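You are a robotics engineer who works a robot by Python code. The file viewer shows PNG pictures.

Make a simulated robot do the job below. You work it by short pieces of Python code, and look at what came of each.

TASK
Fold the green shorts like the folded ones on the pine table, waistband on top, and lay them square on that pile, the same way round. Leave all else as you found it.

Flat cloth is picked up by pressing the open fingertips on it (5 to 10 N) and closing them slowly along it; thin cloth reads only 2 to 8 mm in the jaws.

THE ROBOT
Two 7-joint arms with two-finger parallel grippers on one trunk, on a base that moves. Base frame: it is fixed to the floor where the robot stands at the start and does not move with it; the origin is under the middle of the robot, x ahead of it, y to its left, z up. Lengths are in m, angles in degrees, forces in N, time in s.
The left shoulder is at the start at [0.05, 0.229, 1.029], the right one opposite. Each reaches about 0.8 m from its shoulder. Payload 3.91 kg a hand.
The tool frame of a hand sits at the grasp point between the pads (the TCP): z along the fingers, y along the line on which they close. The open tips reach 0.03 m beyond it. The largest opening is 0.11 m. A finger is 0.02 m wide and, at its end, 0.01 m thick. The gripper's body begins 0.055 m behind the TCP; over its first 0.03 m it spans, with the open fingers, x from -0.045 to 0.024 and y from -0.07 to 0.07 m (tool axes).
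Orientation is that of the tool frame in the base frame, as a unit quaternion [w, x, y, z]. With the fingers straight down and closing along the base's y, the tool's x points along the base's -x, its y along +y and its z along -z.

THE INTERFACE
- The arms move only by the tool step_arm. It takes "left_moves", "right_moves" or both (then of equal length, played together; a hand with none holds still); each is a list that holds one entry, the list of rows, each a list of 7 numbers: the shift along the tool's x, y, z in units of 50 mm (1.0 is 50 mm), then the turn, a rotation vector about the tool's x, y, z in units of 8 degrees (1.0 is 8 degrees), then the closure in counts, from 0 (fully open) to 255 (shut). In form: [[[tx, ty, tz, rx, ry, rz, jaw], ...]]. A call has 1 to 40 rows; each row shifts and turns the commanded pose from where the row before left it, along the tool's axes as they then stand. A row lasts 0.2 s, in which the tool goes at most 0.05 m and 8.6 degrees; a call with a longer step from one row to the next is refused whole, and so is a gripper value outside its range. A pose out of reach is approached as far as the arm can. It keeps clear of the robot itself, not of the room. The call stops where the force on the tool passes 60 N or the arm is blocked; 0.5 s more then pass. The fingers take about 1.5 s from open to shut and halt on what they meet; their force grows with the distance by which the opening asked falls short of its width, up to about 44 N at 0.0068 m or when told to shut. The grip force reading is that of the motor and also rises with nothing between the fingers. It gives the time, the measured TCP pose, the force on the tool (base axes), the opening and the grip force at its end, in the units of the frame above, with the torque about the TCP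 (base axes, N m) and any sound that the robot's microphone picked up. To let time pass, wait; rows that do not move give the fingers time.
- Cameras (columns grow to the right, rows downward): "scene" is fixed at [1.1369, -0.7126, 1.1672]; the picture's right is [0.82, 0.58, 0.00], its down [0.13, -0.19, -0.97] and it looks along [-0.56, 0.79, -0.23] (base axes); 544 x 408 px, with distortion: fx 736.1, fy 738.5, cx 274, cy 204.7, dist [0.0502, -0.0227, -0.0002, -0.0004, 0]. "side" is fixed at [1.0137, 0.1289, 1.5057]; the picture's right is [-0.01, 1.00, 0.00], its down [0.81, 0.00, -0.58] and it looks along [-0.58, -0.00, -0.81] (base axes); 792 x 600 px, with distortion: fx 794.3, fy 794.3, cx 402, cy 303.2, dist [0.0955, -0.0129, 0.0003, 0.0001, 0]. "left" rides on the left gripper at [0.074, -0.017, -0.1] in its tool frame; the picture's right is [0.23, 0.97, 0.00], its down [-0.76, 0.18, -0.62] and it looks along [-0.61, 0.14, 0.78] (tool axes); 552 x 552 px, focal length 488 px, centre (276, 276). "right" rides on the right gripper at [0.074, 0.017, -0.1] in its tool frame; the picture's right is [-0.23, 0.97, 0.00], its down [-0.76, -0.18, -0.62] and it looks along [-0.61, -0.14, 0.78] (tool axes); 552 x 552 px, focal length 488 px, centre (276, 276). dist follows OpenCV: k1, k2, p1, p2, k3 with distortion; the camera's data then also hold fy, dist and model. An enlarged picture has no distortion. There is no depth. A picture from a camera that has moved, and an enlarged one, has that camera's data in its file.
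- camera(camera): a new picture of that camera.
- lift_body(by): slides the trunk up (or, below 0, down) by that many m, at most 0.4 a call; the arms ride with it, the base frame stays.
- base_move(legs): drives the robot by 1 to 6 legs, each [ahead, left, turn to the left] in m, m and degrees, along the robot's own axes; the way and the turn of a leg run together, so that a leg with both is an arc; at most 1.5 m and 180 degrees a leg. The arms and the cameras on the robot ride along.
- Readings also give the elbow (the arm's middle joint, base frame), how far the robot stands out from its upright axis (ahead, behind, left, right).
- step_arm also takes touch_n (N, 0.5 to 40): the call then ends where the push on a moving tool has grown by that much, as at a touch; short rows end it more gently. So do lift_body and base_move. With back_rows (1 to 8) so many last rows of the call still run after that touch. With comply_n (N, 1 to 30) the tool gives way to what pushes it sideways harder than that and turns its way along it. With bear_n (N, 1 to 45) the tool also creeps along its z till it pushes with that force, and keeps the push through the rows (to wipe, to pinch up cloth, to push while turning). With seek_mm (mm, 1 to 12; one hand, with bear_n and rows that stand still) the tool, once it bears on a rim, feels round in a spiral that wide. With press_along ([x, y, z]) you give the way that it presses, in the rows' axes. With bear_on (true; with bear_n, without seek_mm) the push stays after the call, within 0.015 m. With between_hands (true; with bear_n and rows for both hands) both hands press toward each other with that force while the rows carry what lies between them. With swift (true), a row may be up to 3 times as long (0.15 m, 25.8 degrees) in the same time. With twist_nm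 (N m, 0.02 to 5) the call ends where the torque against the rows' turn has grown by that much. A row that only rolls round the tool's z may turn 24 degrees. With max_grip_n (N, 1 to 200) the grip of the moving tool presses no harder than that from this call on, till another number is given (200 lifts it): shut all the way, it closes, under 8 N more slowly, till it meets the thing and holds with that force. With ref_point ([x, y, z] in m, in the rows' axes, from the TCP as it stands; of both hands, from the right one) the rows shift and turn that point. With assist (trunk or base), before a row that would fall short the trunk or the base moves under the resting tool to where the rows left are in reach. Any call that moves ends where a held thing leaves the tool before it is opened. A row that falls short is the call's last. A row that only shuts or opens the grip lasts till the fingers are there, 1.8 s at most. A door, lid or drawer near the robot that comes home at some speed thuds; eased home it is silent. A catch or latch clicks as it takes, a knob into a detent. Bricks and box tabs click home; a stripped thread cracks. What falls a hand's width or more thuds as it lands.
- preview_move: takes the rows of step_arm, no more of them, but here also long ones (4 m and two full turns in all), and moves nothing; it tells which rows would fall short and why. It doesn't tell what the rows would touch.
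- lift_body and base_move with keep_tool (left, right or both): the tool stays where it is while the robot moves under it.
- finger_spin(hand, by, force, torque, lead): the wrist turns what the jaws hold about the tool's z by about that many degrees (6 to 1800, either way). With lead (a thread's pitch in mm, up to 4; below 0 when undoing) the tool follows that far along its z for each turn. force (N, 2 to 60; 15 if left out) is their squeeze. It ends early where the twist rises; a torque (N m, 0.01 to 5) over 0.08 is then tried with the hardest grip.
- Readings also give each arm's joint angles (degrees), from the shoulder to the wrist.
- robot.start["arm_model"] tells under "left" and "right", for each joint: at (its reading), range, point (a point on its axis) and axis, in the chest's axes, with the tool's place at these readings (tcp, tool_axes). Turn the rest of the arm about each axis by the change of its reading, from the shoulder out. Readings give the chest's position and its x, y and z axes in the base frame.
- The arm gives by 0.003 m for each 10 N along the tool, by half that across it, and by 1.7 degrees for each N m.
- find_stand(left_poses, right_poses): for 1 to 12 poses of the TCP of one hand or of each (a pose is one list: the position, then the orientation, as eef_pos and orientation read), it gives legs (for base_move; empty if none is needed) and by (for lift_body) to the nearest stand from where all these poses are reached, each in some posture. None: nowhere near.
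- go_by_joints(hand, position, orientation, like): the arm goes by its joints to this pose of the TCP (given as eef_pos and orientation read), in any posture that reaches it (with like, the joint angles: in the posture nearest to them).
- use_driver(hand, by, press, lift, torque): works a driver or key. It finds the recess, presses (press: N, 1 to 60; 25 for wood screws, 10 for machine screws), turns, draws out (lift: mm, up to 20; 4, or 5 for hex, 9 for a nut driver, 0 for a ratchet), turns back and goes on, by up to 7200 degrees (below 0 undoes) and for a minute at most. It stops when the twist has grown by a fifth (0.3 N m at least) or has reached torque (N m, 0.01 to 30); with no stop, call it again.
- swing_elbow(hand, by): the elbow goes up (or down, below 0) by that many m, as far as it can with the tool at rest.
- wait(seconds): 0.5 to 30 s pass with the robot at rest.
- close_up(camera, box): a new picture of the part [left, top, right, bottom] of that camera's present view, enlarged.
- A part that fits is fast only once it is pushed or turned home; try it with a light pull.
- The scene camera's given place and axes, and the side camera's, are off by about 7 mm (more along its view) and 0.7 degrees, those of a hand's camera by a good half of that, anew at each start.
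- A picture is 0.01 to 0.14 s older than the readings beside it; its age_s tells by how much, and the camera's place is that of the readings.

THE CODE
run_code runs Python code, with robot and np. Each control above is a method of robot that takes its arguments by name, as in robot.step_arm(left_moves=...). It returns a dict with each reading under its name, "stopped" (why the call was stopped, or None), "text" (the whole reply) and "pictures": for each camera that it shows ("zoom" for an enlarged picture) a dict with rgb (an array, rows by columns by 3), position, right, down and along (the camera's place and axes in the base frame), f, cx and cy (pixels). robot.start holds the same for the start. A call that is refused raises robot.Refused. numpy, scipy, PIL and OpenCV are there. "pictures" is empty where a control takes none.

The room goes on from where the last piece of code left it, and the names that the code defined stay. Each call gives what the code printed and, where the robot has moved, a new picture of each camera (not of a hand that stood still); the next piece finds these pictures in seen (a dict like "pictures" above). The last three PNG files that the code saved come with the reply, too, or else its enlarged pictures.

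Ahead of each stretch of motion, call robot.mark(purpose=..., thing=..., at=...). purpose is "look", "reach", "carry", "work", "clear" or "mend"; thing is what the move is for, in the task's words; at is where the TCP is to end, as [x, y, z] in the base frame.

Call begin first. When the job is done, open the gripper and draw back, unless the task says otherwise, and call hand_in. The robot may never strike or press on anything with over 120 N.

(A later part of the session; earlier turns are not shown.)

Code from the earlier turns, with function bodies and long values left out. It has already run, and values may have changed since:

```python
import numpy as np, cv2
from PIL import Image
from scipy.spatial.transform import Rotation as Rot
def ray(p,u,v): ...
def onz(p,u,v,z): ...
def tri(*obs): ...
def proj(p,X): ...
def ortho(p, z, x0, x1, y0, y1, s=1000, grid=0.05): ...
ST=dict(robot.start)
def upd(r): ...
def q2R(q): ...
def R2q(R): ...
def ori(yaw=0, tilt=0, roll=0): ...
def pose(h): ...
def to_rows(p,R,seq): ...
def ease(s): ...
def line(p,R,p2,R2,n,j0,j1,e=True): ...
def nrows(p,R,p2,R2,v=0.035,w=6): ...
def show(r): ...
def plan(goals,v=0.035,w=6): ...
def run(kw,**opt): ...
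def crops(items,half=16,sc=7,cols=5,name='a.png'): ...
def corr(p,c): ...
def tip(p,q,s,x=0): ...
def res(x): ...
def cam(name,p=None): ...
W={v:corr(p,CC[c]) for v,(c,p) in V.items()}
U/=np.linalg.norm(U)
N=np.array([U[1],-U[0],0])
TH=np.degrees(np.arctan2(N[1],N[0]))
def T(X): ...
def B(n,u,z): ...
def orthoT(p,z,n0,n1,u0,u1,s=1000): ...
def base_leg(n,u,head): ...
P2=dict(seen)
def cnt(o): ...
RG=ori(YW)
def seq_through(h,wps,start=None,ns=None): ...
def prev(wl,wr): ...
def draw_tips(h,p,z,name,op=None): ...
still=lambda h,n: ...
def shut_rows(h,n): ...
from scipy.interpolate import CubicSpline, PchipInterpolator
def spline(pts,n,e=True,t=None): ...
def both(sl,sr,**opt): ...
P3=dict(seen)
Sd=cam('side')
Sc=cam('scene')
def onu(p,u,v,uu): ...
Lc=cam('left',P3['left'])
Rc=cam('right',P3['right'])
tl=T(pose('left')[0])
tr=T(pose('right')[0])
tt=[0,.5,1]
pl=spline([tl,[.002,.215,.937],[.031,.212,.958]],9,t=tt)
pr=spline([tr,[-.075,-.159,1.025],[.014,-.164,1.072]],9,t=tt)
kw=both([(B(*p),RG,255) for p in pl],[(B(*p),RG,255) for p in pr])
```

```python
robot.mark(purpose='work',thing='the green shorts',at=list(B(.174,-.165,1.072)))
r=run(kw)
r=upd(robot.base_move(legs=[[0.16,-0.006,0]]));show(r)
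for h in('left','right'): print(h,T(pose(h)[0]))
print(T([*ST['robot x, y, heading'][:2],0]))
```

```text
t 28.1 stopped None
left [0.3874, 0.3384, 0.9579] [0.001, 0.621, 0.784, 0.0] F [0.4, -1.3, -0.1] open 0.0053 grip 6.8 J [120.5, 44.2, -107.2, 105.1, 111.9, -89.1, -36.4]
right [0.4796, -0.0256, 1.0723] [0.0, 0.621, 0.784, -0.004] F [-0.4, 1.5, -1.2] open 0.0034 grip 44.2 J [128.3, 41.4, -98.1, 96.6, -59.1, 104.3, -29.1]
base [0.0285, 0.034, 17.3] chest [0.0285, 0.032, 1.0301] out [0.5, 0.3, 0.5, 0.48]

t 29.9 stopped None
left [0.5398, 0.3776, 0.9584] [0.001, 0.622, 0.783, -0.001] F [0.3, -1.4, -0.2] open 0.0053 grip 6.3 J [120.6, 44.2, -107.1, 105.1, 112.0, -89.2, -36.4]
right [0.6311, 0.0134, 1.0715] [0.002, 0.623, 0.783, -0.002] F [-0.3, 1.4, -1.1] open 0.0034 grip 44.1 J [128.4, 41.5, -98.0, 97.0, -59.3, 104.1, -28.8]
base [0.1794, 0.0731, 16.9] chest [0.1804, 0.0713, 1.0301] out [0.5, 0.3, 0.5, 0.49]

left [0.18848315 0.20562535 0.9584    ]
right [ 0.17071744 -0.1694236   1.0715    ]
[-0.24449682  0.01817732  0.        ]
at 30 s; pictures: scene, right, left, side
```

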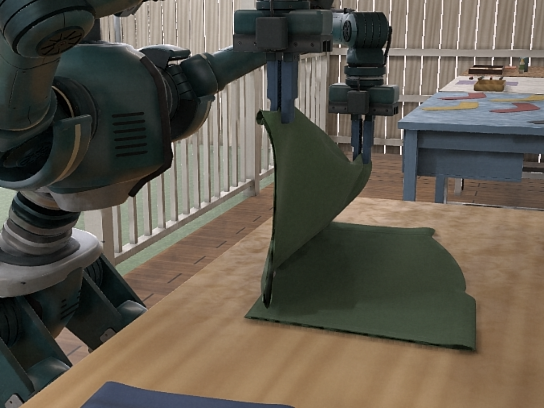

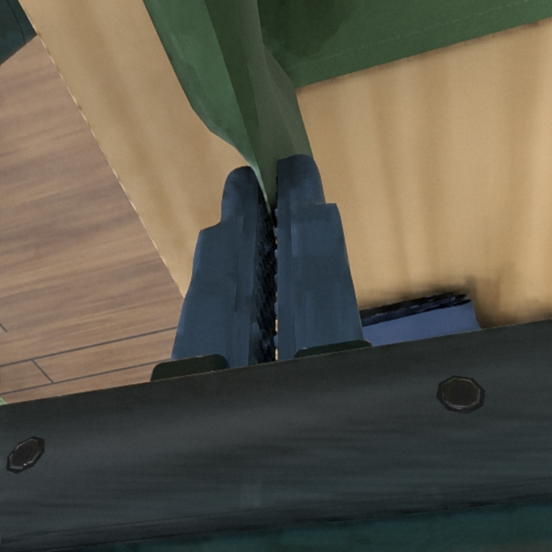

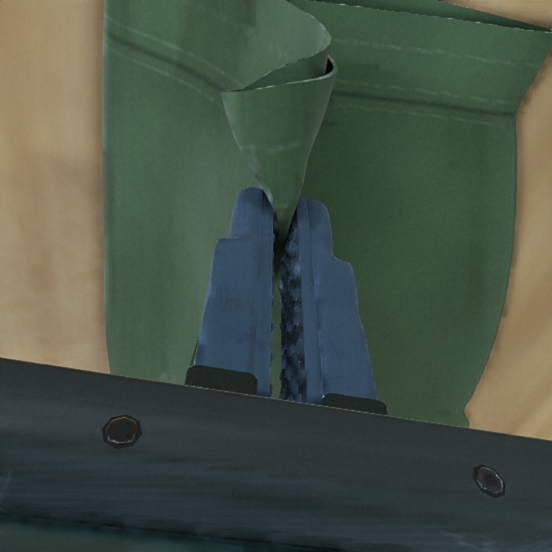

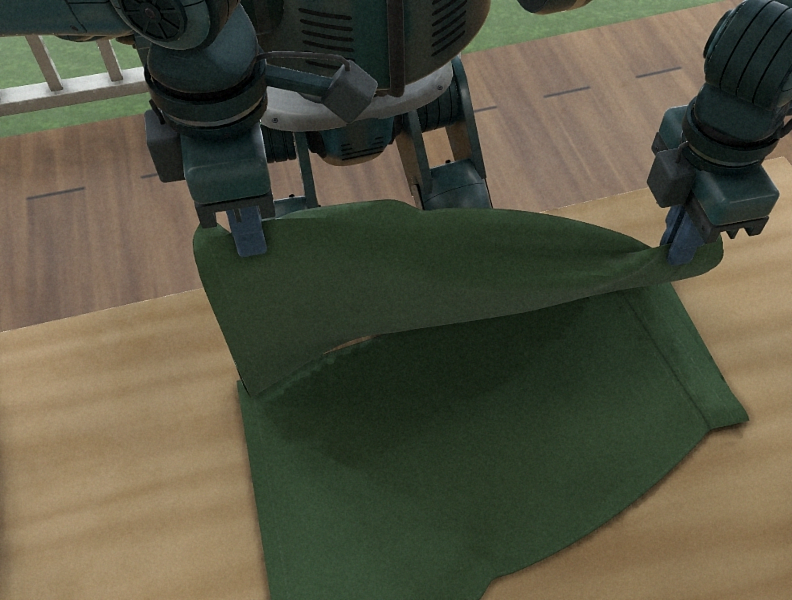

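```python
print('corner',T(tri((cam('side'),248,400),(cam('scene'),268,306))[0]))
def leanN(a,R=RG): # a>0: fingertips point back toward the robot
    return Rot.from_rotvec(U*np.radians(a))*R
print(leanN(20).apply([0,0,1])@N)
def tipseq(ps,Rs,j=255): return [(B(*p[:3])-R.apply([0,0,.03]),R,j) for p,R in zip(ps,Rs)]
def tipT(h): P,R=pose(h);return T(P+R.apply([0,0,.03]))
tl=tipT('left');tr=tipT('right');tt=[0,.22,.58,.86,1]
pl=spline([[*tl,0],[.21,.205,.910,5],[.246,.204,.873,14],[.273,.203,.840,22],[.285,.2026,.823,25]],15,t=tt)
pr=spline([[*tr,0],[.203,-.171,.998,0],[.29,-.175,.918,2],[.353,-.178,.853,5],[.377,-.179,.821,6]],15,t=tt)
kw=both(tipseq(pl,[leanN(p[3]) for p in pl]),tipseq(pr,[leanN(p[3]) for p in pr]))
print(robot.preview_move(**kw)['text'])
```

```text
corner [ 0.16481422 -0.20664387  0.81518066]
-0.3420201433256687
every row is in reach
at 31 s; pictures: scene, side
```

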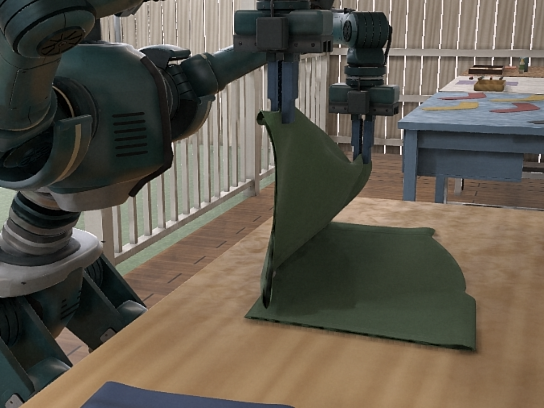

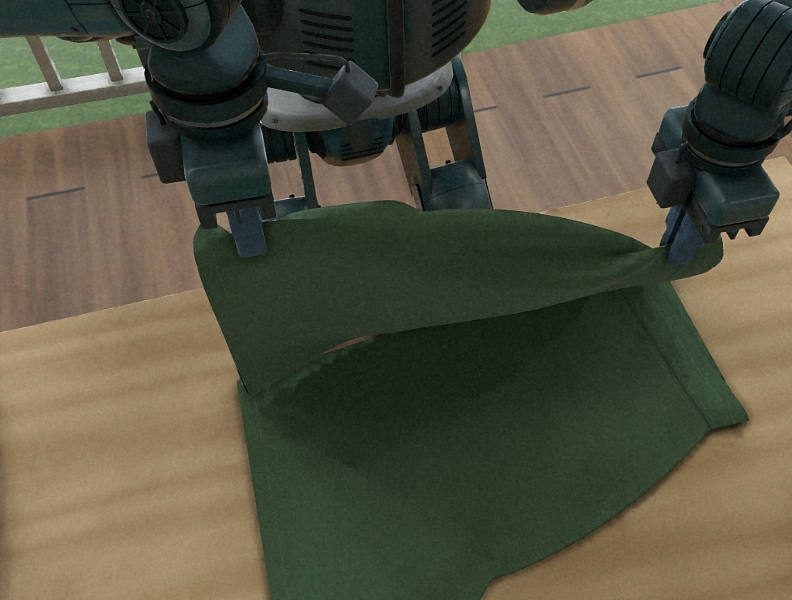

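```python
tt=[0,.16,.32,.63,.88,1]
pl=spline([[*tl,0],[.19,.2055,.922,2],[.208,.205,.908,6],[.246,.204,.873,14],[.273,.203,.840,22],[.285,.2026,.823,25]],20,t=tt)
pr=spline([[*tr,0],[.145,-.170,1.022,0],[.187,-.172,.992,0],[.285,-.175,.914,2],[.353,-.178,.853,5],[.377,-.179,.821,6]],20,t=tt)
kw=both(tipseq(pl,[leanN(p[3]) for p in pl]),tipseq(pr,[leanN(p[3]) for p in pr]))
robot.mark(purpose='work',thing='the green shorts',at=list(B(.38,-.179,.851)))
r=run(kw)
print(tipT('left'),tipT('right'))
```

```text
t 35.0 stopped None
left [0.6453, 0.4065, 0.8508] [-0.124, 0.607, 0.765, -0.175] F [-0.8, -0.6, -0.2] open 0.0053 grip 6.4 J [97.5, 17.7, -110.5, 47.9, 118.9, -103.7, -65.6]
right [0.8348, 0.0647, 0.8522] [-0.028, 0.621, 0.783, -0.04] F [-0.6, 0.5, 0.0] open 0.0034 grip 43.8 J [95.7, 13.7, -105.2, 35.3, -73.5, 91.9, -65.8]
base [0.1814, 0.0713, 17.1] chest [0.1807, 0.0717, 1.0289] out [0.69, 0.3, 0.37, 0.35]

[0.28526347 0.2029448  0.82356096] [ 0.37762881 -0.17912498  0.82234288]
at 35 s; pictures: scene, right, left, side
```

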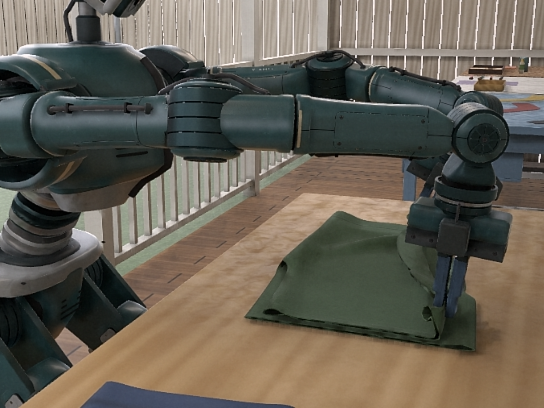

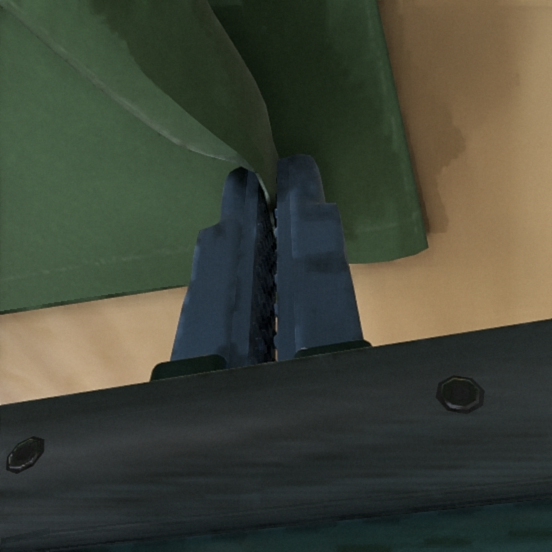

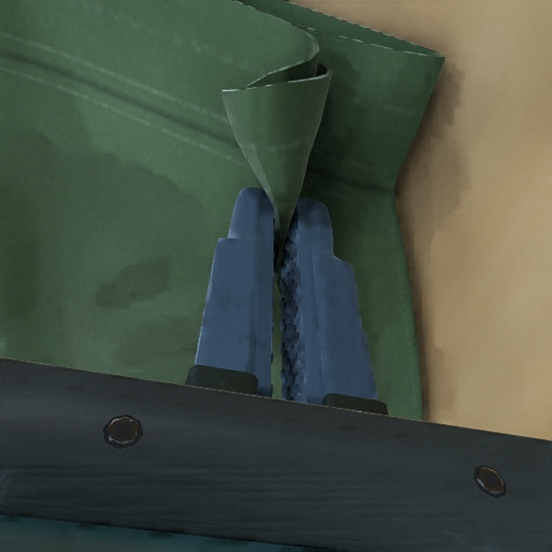

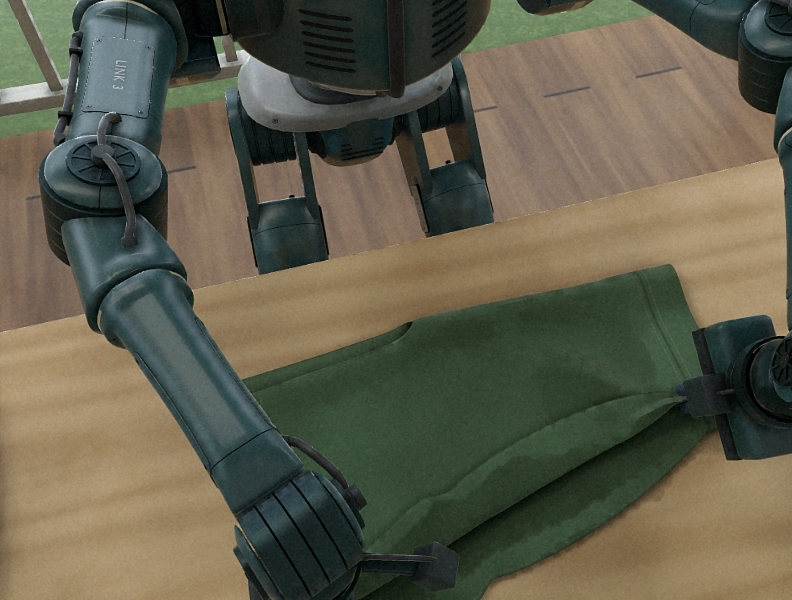

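```python
P4=dict(seen)
Za=robot.close_up(camera='scene',box=[235,190,485,370])['pictures']['zoom'];Image.fromarray(Za['rgb']).save('a.png')
Zb=robot.close_up(camera='scene',box=[235,245,345,335])['pictures']['zoom'];Image.fromarray(Zb['rgb']).save('b.png')
Image.fromarray(orthoT(cam('side'),.812,-.05,.5,-.35,.35,1400)).save('c.png')
```

```text
at 35 s; pictures: a.png, b.png, c.png
```

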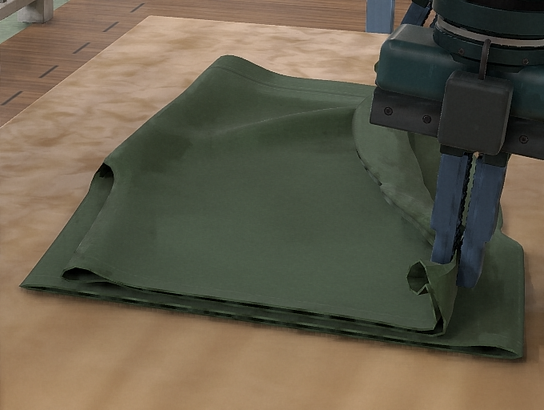

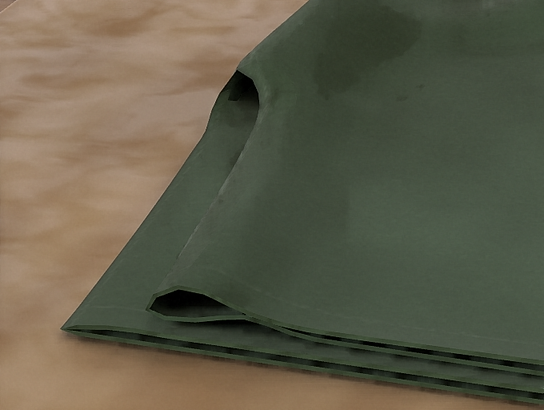

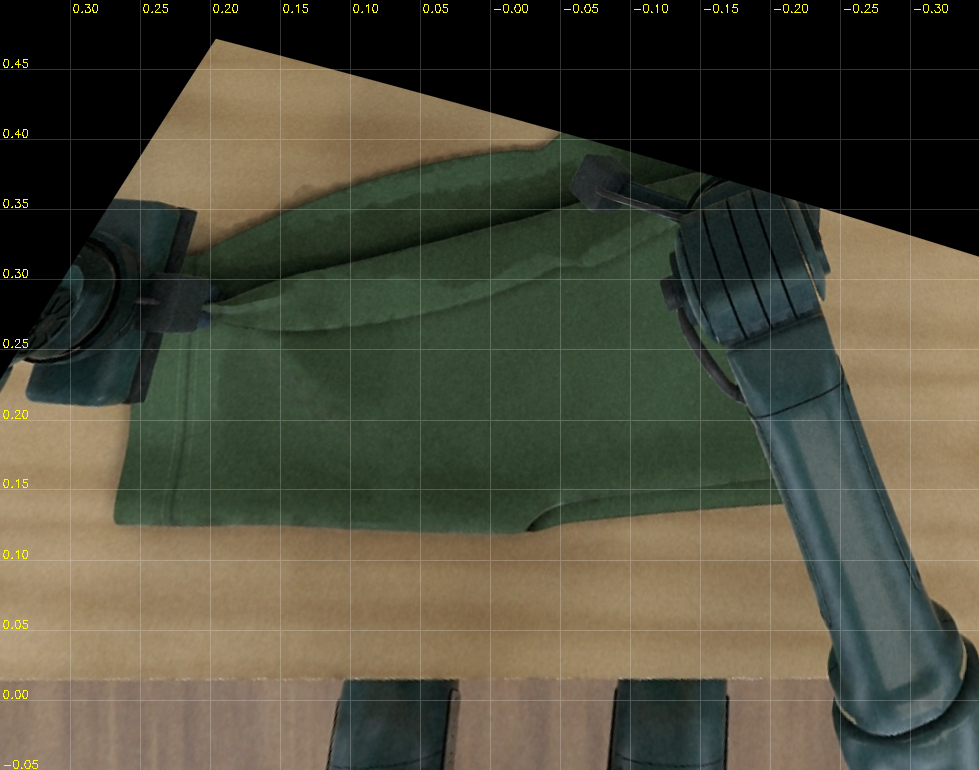

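```python
tl=tipT('left');tr=tipT('right');jo=cnt(.07);tt=[0,.5,.78,1]
pl=spline([[*tl,25,255],[tl[0]+.033,tl[1]-.001,.826,4,jo],[tl[0]+.062,tl[1]-.002,.832,-3,jo],[tl[0]+.075,tl[1]-.002,.87,-6,jo]],10,t=tt,e=False)
pr=spline([[*tr,6,255],[tr[0]+.033,tr[1]-.001,.825,-3,jo],[tr[0]+.062,tr[1]-.002,.83,-10,jo],[tr[0]+.072,tr[1]-.002,.87,-13,jo]],10,t=tt,e=False)
def tipseq2(ps,R0=RG): return [(B(*p[:3])-leanN(p[3],R0).apply([0,0,.03]),leanN(p[3],R0),p[4]) for p in ps]
kw=both(tipseq2(pl),tipseq2(pr))
t=robot.preview_move(**kw)['text'];print(t)
if 'every row' in t:
    robot.mark(purpose='clear',thing='the green shorts',at=list(B(pr[-1][0],pr[-1][1],.90)))
    r=run(kw)
    print(tipT('left'),tipT('right'))
```

```text
every row is in reach
t 38.1 stopped None
left [0.7029, 0.422, 0.8997] [0.031, 0.621, 0.782, 0.041] F [0.3, 0.2, -0.1] open 0.07 grip 0.1 J [107.1, 25.1, -110.8, 64.6, 106.4, -80.1, -57.7]
right [0.8954, 0.0807, 0.8981] [0.06, 0.62, 0.777, 0.09] F [0.3, 0.1, -0.2] open 0.07 grip 0.0 J [98.9, 11.9, -104.4, 30.9, -78.6, 79.3, -67.6]
base [0.1814, 0.0714, 17.1] chest [0.1806, 0.0716, 1.0297] out [0.74, 0.3, 0.41, 0.34]

[0.36053385 0.20090735 0.86985855] [ 0.44964348 -0.18121156  0.86880212]
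at 38 s; pictures: scene, right, left, side
```

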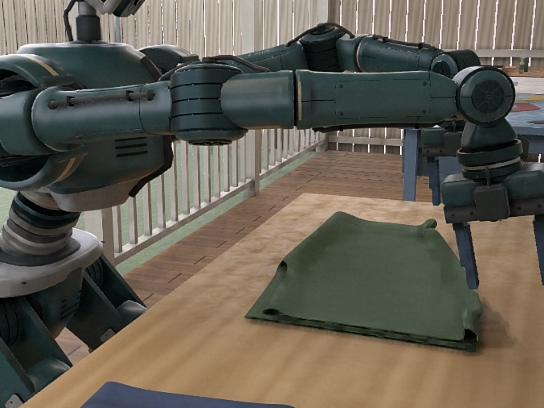

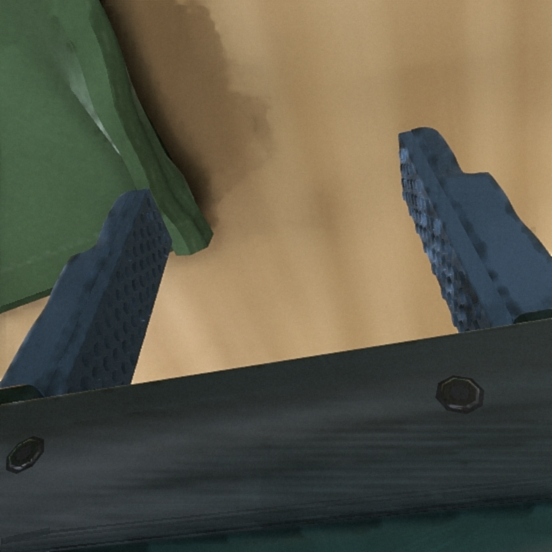

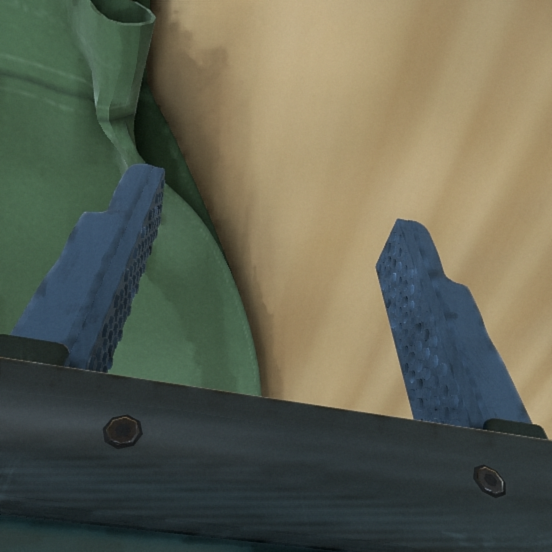

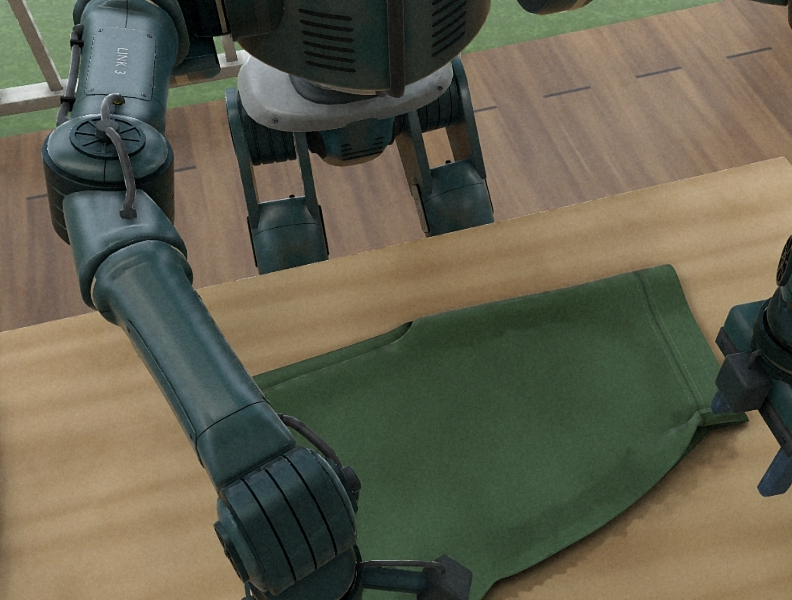

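```python
P5=dict(seen)
Za=robot.close_up(camera='scene',box=[410,275,500,360])['pictures']['zoom'];Image.fromarray(Za['rgb']).save('a.png')
Zb=robot.close_up(camera='scene',box=[380,195,470,263])['pictures']['zoom'];Image.fromarray(Zb['rgb']).save('b.png')
Zc=robot.close_up(camera='side',box=[640,360,780,466])['pictures']['zoom'];Image.fromarray(Zc['rgb']).save('c.png')
```

```text
at 38 s; pictures: a.png, b.png, c.png
```

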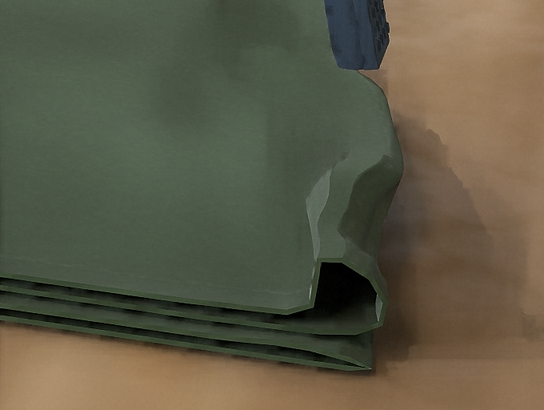

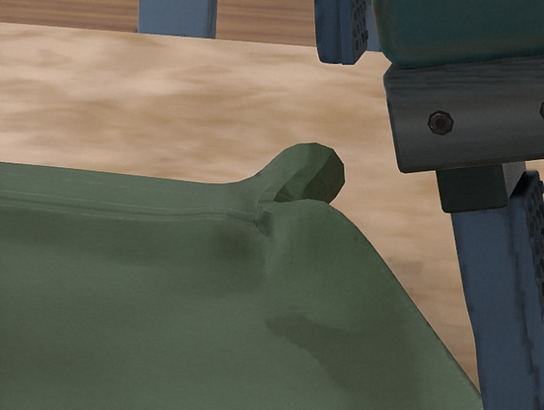

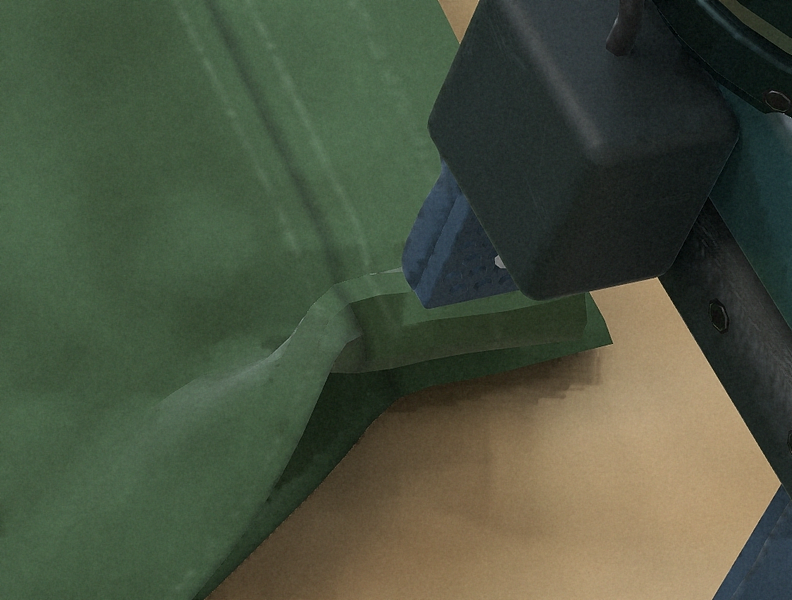

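```python
def hyp(stand,P,R):
    # pose (P,R) as seen from a planned stand (n,u,heading), put at the present stand
    x,y,h=ST['robot x, y, heading'];o=B(stand[0],stand[1],0);D=Rot.from_euler('z',h-stand[2],degrees=True)
    return np.array([x,y,0])+D.apply(P-o),D*R
def hand_pose(n,u,z,ang,roll,flip):
    # fingertip point (table axes); ang: turn of the cloth's axes against the table's; roll>0: tips point toward +u
    R=ori(TH+ang,0,roll)
    if flip: R=R*Rot.from_euler('z',180,degrees=True)
    return B(n,u,z)-R.apply([0,0,.03]),R
print(ori(TH,0,30).apply([0,0,1])@U)
def pair(n,u,z,ang,roll,sp=.184):
    a=np.radians(ang)
    return hand_pose(n+sp*np.cos(a),u+sp*np.sin(a),z,ang,roll,True),hand_pose(n,u,z,ang,roll,False)
def test(standA,standB,rollF,roll1=15):
    steps=[(standA,pair(.168,-.013,.88,-2.5,0)),(standA,pair(.168,-.013,.803,-2.5,0)),(standA,pair(.14,.015,.99,3.6,roll1)),
       (standB,pair(.145,-.61,.92,3.6,(rollF+roll1)/2)),(standB,pair(.15,-.70,.855,3.6,rollF)),(standB,pair(.152,-.76,.87,3.6,rollF)),(standB,pair(.152,-.76,.95,3.6,rollF/2))]
    wl=[(*hyp(s,*p[0]),100) for s,p in steps];wr=[(*hyp(s,*p[1]),100) for s,p in steps]
    print(standA,standB,rollF);prev(wl,wr)
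for hd in(-15,-25):
  for rf in(30,40,50):
    test((-.245,-.11,TH+hd),(-.245,-.68,TH+hd),rf)
```

```text
0.49999999999999994
(-0.245, -0.11, np.float64(1.785273151417904)) (-0.245, -0.68, np.float64(1.785273151417904)) 30
left hand would fall short: row 6 (row 6: joint 2, 4 at its end (1 is at the shoulder); short by 0.008 m and 0.0 degrees; another posture of the arm reaches the last pose; with assist the robot looks for a place from which the rows are in reach)
(-0.245, -0.11, np.float64(1.785273151417904)) (-0.245, -0.68, np.float64(1.785273151417904)) 40
left hand would fall short: row 6, 7 (row 6: joint 6 at its end (1 is at the shoulder); short by 0.04 m and 0.0 degrees; another posture of the arm reaches the last pose; with assist the robot looks for a place from which the rows are in reach)
(-0.245, -0.11, np.float64(1.785273151417904)) (-0.245, -0.68, np.float64(1.785273151417904)) 50
left hand would fall short: row 5, 6, 7 (row 5: joint 3, 6 at its end (1 is at the shoulder); short by 0.008 m and 1.0 degrees; the last pose is in reach with the trunk moved by 0.05 m; with assist the robot looks for a place from which the rows are in reach)
(-0.245, -0.11, np.float64(-8.214726848582096)) (-0.245, -0.68, np.float64(-8.214726848582096)) 30
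right hand would fall short: row 1, 2, 3 (row 1: joint 2 at its end (1 is at the shoulder); short by 0.063 m and 12.0 degrees; another posture of the arm reaches the last pose; with assist the robot looks for a place from which the rows are in reach)
(-0.245, -0.11, np.float64(-8.214726848582096)) (-0.245, -0.68, np.float64(-8.214726848582096)) 40
right hand would fall short: row 1, 2, 3 (row 1: joint 2 at its end (1 is at the shoulder); short by 0.063 m and 12.0 degrees; another posture of the arm reaches the last pose; with assist the robot looks for a place from which the rows are in reach)
(-0.245, -0.11, np.float64(-8.214726848582096)) (-0.245, -0.68, np.float64(-8.214726848582096)) 50
left hand would fall short: row 6 (row 6: joint 3, 6 at its end (1 is at the shoulder); short by 0.022 m and 0.0 degrees; another posture of the arm reaches the last pose; with assist the robot looks for a place from which the rows are in reach)
right hand would fall short: row 1, 2, 3 (row 1: joint 2 at its end (1 is at the shoulder); short by 0.063 m and 12.0 degrees; another posture of the arm reaches the last pose; with assist the robot looks for a place from which the rows are in reach)
at 38 s; pictures: scene, side
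```

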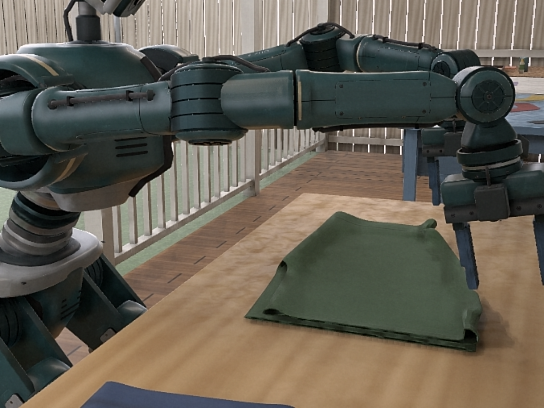

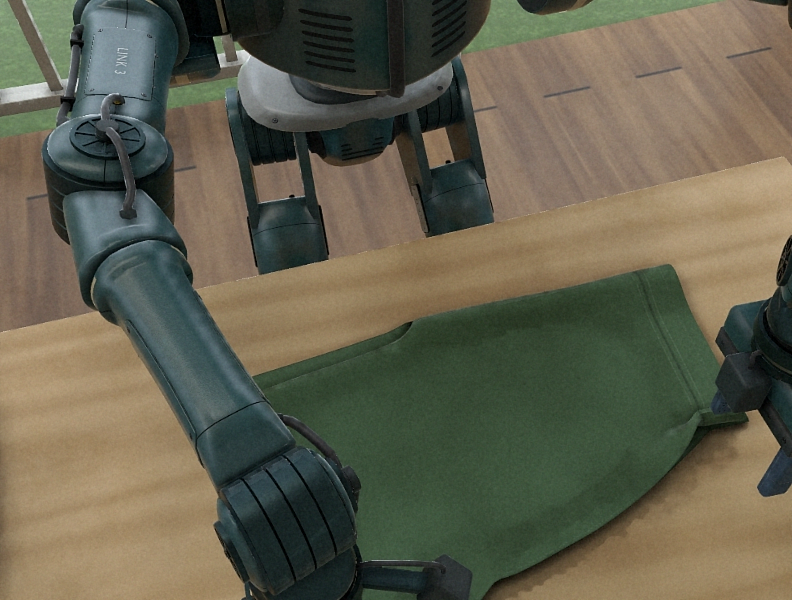

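```python
def test(standA,standB,rollF,roll1=25):
    steps=[(standA,pair(.168,-.013,.88,-2.5,0)),(standA,pair(.168,-.013,.803,-2.5,0)),(standA,pair(.16,.0,.90,0,10)),(standA,pair(.14,.07,.99,3.6,roll1)),
       (standB,pair(.145,-.62,.92,3.6,(rollF+roll1)/2)),(standB,pair(.15,-.70,.855,3.6,rollF)),(standB,pair(.152,-.765,.865,3.6,rollF-20)),(standB,pair(.152,-.77,.95,3.6,0))]
    wl=[(*hyp(s,*p[0]),100) for s,p in steps];wr=[(*hyp(s,*p[1]),100) for s,p in steps]
    print(standA,standB,rollF);prev(wl,wr)
for hd,ua in((-10,-.10),(-15,-.10),(-18,-.09)):
  for rf in(40,50):
    test((-.245,ua,float(TH+hd)),(-.245,ua-.61,float(TH+hd)),rf)
```

```text
(-0.245, -0.1, 6.785273151417904) (-0.245, -0.71, 6.785273151417904) 40
every row is in reach
(-0.245, -0.1, 6.785273151417904) (-0.245, -0.71, 6.785273151417904) 50
left hand would fall short: row 6, 7 (row 6: joint 2, 3, 6 at its end (1 is at the shoulder); short by 0.011 m and 1.0 degrees; another posture of the arm reaches the last pose; with assist the robot looks for a place from which the rows are in reach)
(-0.245, -0.1, 1.785273151417904) (-0.245, -0.71, 1.785273151417904) 40
every row is in reach
(-0.245, -0.1, 1.785273151417904) (-0.245, -0.71, 1.785273151417904) 50
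every row is in reach
(-0.245, -0.09, -1.214726848582096) (-0.245, -0.7, -1.214726848582096) 40
every row is in reach
(-0.245, -0.09, -1.214726848582096) (-0.245, -0.7, -1.214726848582096) 50
every row is in reach
at 38 s; pictures: scene, side
```

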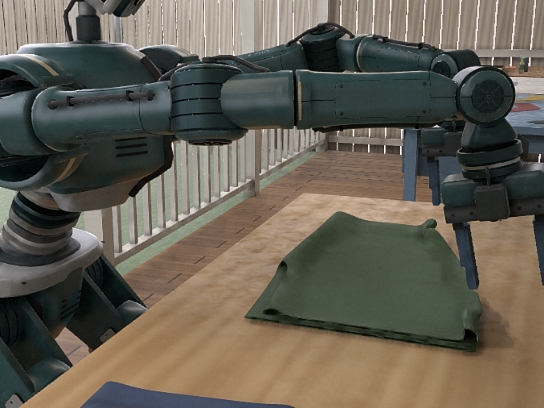

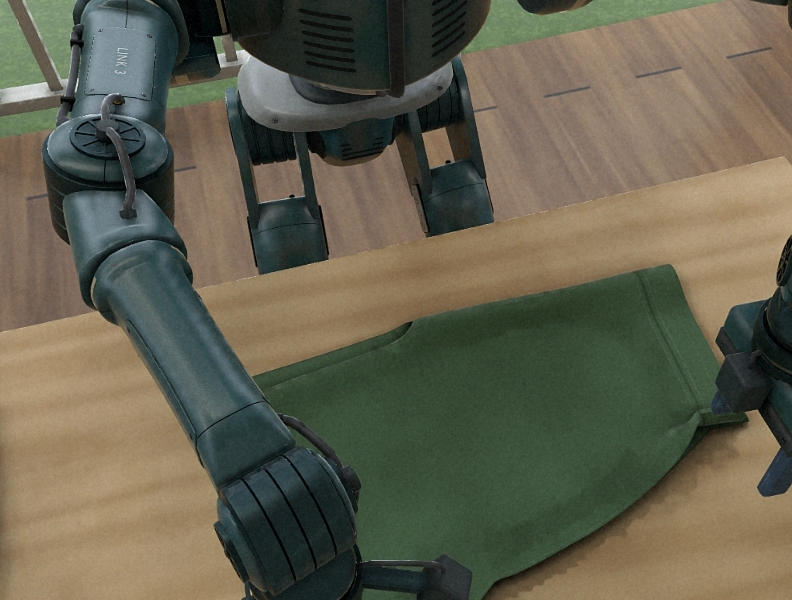

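```python
Rl=Rot.from_rotvec(N*np.radians(-42))*ori(TH-85)
print(Rl.apply([0,0,1])@U)
jo=cnt(.06)
PL=pair(.168,-.013,.93,-2.5,0)[0]
standA=(-.245,-.10,float(TH-15))
PLh=hyp(standA,*PL);print(T(PLh[0]))
kw=plan({'left':(B(.32,.24,.96),PLh[1],jo),'right':(B(.24,-.08,1.04),Rl,jo)},v=0.04,w=8)
t=robot.preview_move(**kw)['text'];print(t)
if 'every row' in t:
    robot.mark(purpose='look',thing='the pile and the room beside it',at=list(B(.24,-.08,1.04)))
    r=run(kw)
```

```text
-0.6691306063588582
[0.3116997  0.24977577 0.96      ]
every row is in reach
t 41.0 stopped None
left [0.6562, 0.4482, 0.96] [0.0, 0.968, 0.251, 0.0] F [-0.3, -0.2, 0.1] open 0.061 grip 0.0 J [110.6, 31.8, -103.6, 67.9, 107.0, -94.3, -133.1]
right [0.6698, 0.1202, 1.0387] [0.281, 0.523, 0.772, -0.227] F [0.2, 0.2, 0.1] open 0.061 grip 0.0 J [130.3, -2.7, -124.5, 68.7, -64.7, 112.7, -44.6]
base [0.1814, 0.0713, 17.1] chest [0.1807, 0.0714, 1.0298] out [0.66, 0.3, 0.44, 0.3]
at 41 s; pictures: scene, right, left, side
```

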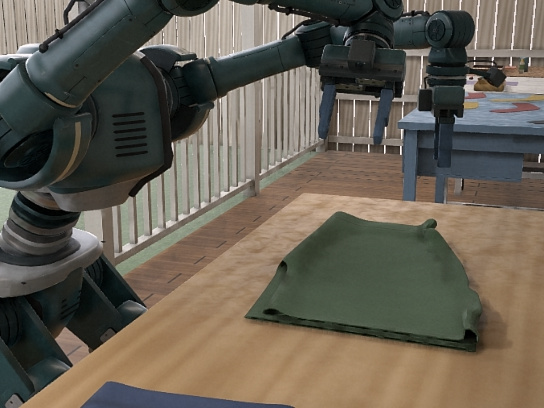

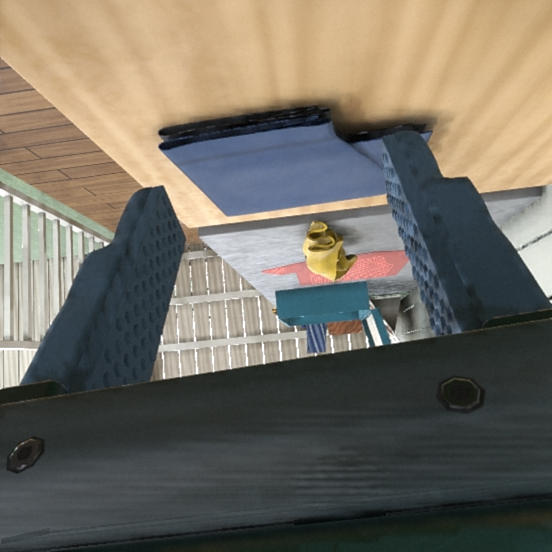

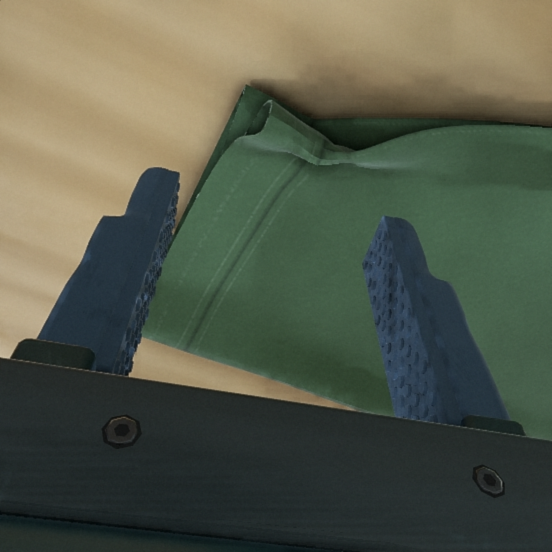

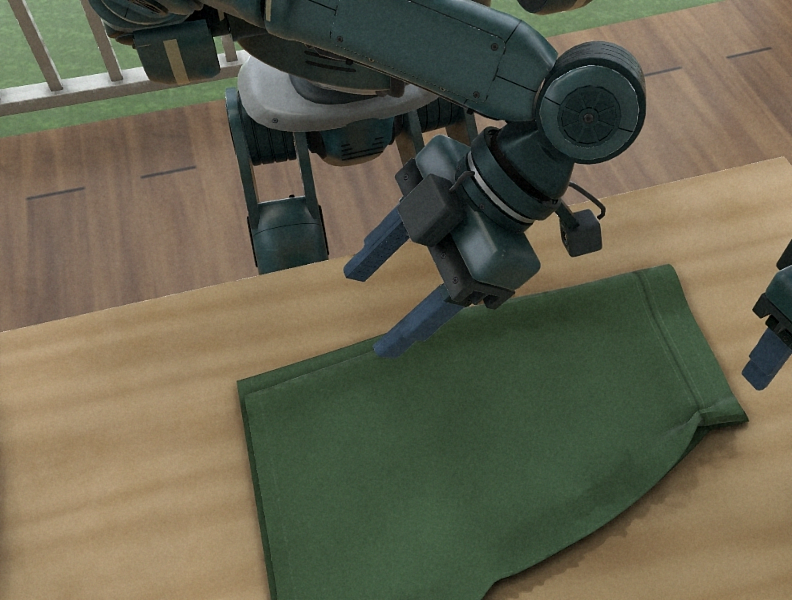

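```python
P6=dict(seen)
Zp=robot.close_up(camera='right',box=[150,20,440,310])['pictures']['zoom'];Image.fromarray(Zp['rgb'][::-1,::-1]).save('a.png')
Zq=robot.close_up(camera='right',box=[150,90,240,180])['pictures']['zoom'];Image.fromarray(Zq['rgb']).save('b.png')
R6=cam('right',P6['right'])
print('blue wc',[ (T(x[0]),x[1]) for x in [tri((R6,331,123),(W['R1'],294.5,239))]])
print('blue near corner',[ (T(x[0]),x[1]) for x in [tri((R6,160,147),(W['R1'],232,94),(W['C'],107,381))]])
for u,v in((226,216),(385,196)): print('fold',T(onz(R6,u,v,.828)))
print('nb table',T(onz(R6,198,232,.72)),T(onz(R6,275,305,.72)),'yellow',T(onz(R6,325,240,.72)))
Image.fromarray(orthoT(cam('side',P6['side']),.812,-.05,.5,-.35,.35,1400)).save('c.png')
```

```text
blue wc [(array([ 0.28029206, -0.45276859,  0.82342475]), [0.0055, 0.0055])]
blue near corner [(array([ 0.0871782 , -0.45985075,  0.82299181]), [0.0056, 0.0059, 0.0034])]
fold [ 0.11002088 -0.74187226  0.828     ]
fold [ 0.37634926 -0.74848158  0.828     ]
nb table [-0.05428317 -1.21583846  0.72      ] [-0.07812064 -3.48410329  0.72      ] yellow [ 0.28935506 -1.51582776  0.72      ]
at 41 s; pictures: a.png, b.png, c.png
```

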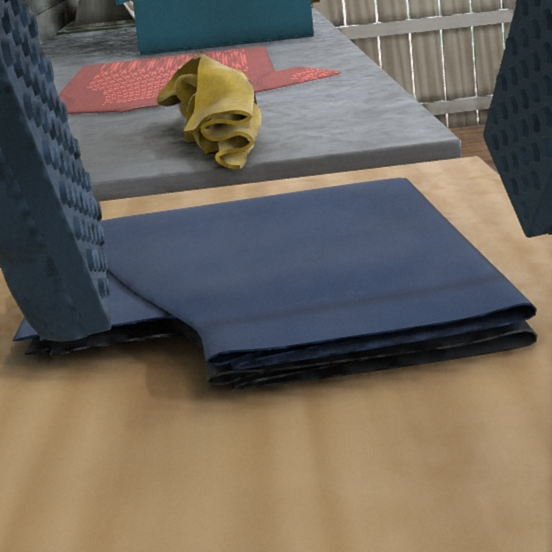

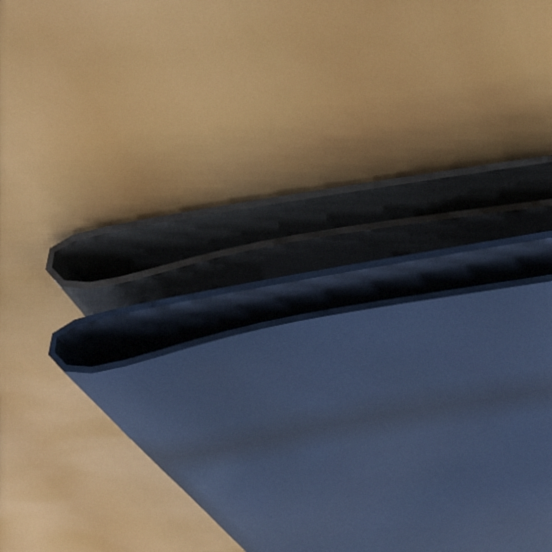

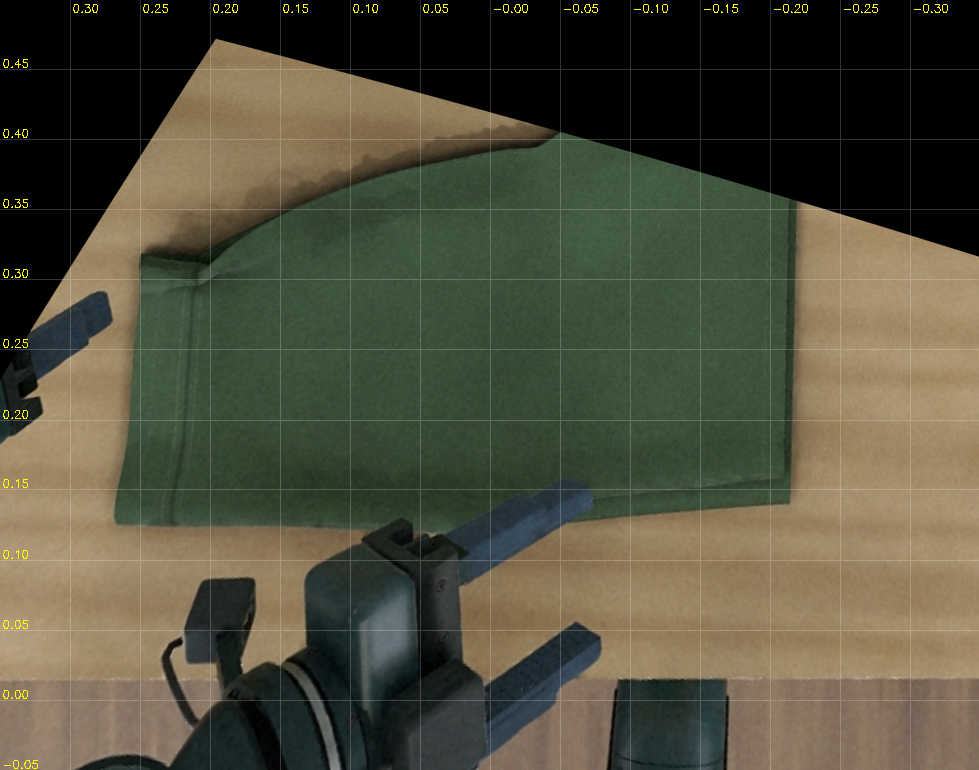

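```python
gl,gr=pair(.168,-.013,.845,-2.5,0)
robot.mark(purpose='reach',thing='the green shorts',at=list(gr[0]))
leg=base_leg(*standA);print(leg)
r=upd(robot.base_move(legs=[leg]));show(r)
print(T([*ST['robot x, y, heading'][:2],0]),tipT('left'),tipT('right'))
kw=plan({'left':(*gl,jo),'right':(*gr,jo)},v=0.04,w=8)
t=robot.preview_move(**kw)['text'];print(t)
if 'every row' in t:
    r=run(kw);print(tipT('left'),tipT('right'))
```

```text
[0.012965291954560539, -0.115512362048283, -15.314726848582097]
t 42.9 stopped None
left [0.7702, 0.1981, 0.9603] [0.0, 0.993, 0.12, 0.0] F [0.1, 0.0, 0.0] open 0.061 grip 0.0 J [110.6, 31.8, -103.6, 67.7, 107.0, -94.4, -133.0]
right [0.6954, -0.1228, 1.038] [0.248, 0.623, 0.694, -0.263] F [0.0, -0.2, 0.3] open 0.061 grip 0.0 J [130.2, -2.6, -124.5, 68.7, -64.8, 112.7, -44.7]
base [0.2075, -0.0335, 1.3] chest [0.2105, -0.0374, 1.0299] out [0.66, 0.3, 0.44, 0.3]

[-0.24837861 -0.09199573  0.        ] [ 0.35722963 -0.03276306  0.9303    ] [ 0.18758255 -0.33788418  1.01583695]
every row is in reach
t 47.3 stopped None
left [0.7616, 0.2069, 0.875] [0.0, 0.992, 0.124, 0.0] F [0.0, 0.0, 0.0] open 0.061 grip 0.1 J [103.8, 36.1, -106.5, 75.2, 102.9, -85.0, -130.1]
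right [0.5844, 0.1624, 0.875] [0.002, -0.123, 0.992, 0.001] F [0.0, -0.2, 0.0] open 0.061 grip 0.1 J [104.6, -20.2, -99.8, 65.8, -71.5, 82.3, -109.2]
base [0.2076, -0.0339, 1.3] chest [0.2106, -0.0376, 1.0302] out [0.66, 0.3, 0.46, 0.3]

[ 0.35153736 -0.02185444  0.845     ] [ 0.16916468 -0.01324673  0.8450003 ]
at 47 s; pictures: scene, right, left, side
```

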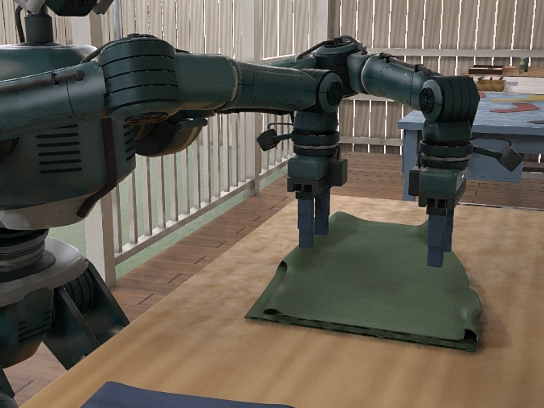

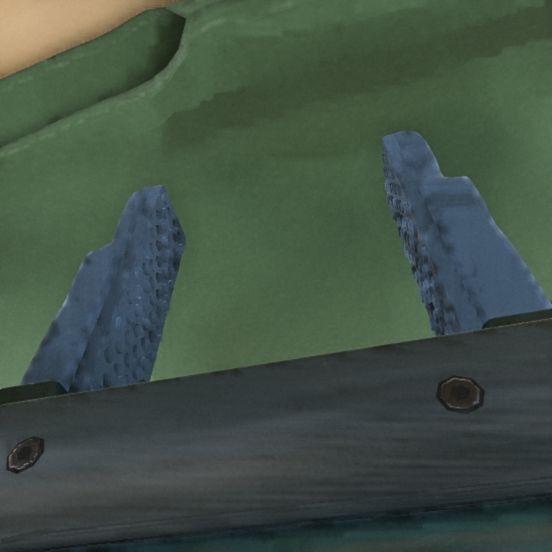

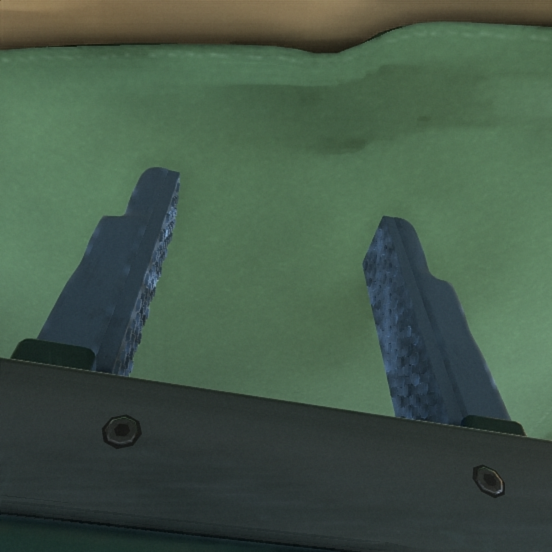

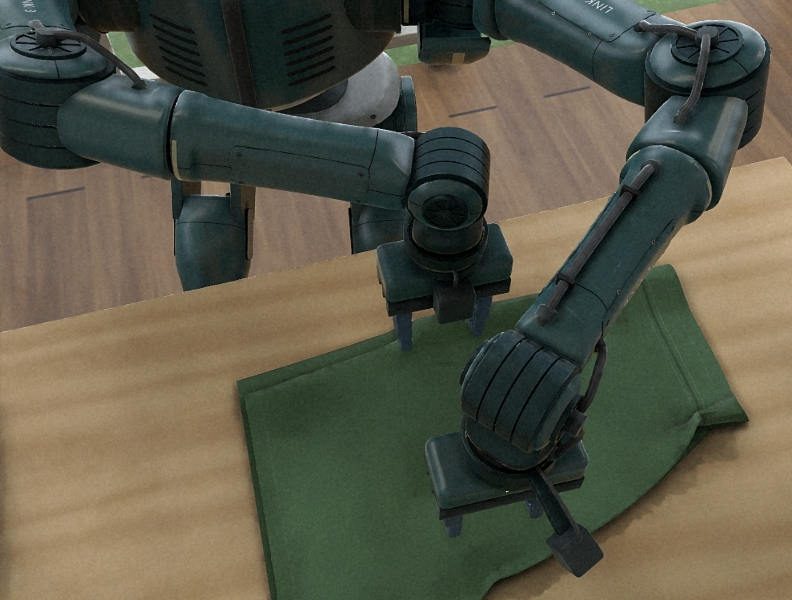

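```python
P7=dict(seen)
print('crotch',T(onz(cam('right'),185,16,.815)),'top leg edge',T(onz(cam('right'),100,100,.815)),'notch',T(onz(cam('left'),335,53,.815)),T(onz(cam('left'),200,43,.815)))
gl,gr=pair(.168,-.013,.814,-2.5,0)
robot.mark(purpose='reach',thing='the green shorts',at=list(gr[0]))
r=run(plan({'left':gl,'right':gr},v=0.012))
r=run({'left_moves':[still('left',7)],'right_moves':[still('right',7)]},bear_n=8)
print(tipT('left'),tipT('right'))
```

```text
crotch [ 0.12000207 -0.02536865  0.815     ] top leg edge [ 0.13516637 -0.0614618   0.815     ] notch [ 0.39073969 -0.03578918  0.815     ] [0.38590647 0.00655924 0.815     ]
t 48.6 stopped None
left [0.7618, 0.2084, 0.8441] [0.0, 0.992, 0.125, 0.0] F [0.1, 0.1, 0.3] open 0.061 grip 0.1 J [100.5, 36.4, -106.8, 75.6, 100.9, -82.0, -129.9]
right [0.5826, 0.1627, 0.8438] [-0.002, -0.123, 0.992, -0.002] F [0.1, -0.1, -0.1] open 0.061 grip 0.1 J [101.4, -20.9, -102.3, 65.8, -73.1, 80.0, -108.9]
base [0.2076, -0.0339, 1.3] chest [0.2105, -0.0376, 1.0302] out [0.66, 0.3, 0.46, 0.3]

t 50.5 stopped None
left [0.7619, 0.2079, 0.8359] [0.001, 0.992, 0.125, 0.002] F [-0.5, 1.1, 7.4] open 0.0582 grip 1.0 J [99.4, 36.4, -106.7, 75.5, 100.3, -81.1, -129.8]
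right [0.5826, 0.1629, 0.8319] [-0.002, -0.124, 0.992, 0.0] F [-1.2, 0.2, 8.6] open 0.0599 grip 0.1 J [100.0, -21.1, -103.3, 65.7, -74.0, 78.8, -108.8]
base [0.2075, -0.0339, 1.3] chest [0.2096, -0.0379, 1.0302] out [0.65, 0.3, 0.46, 0.3]

[ 0.35222169 -0.02106287  0.8059003 ] [ 0.16733897 -0.01226698  0.80190024]
at 50 s; pictures: scene, right, left, side
```

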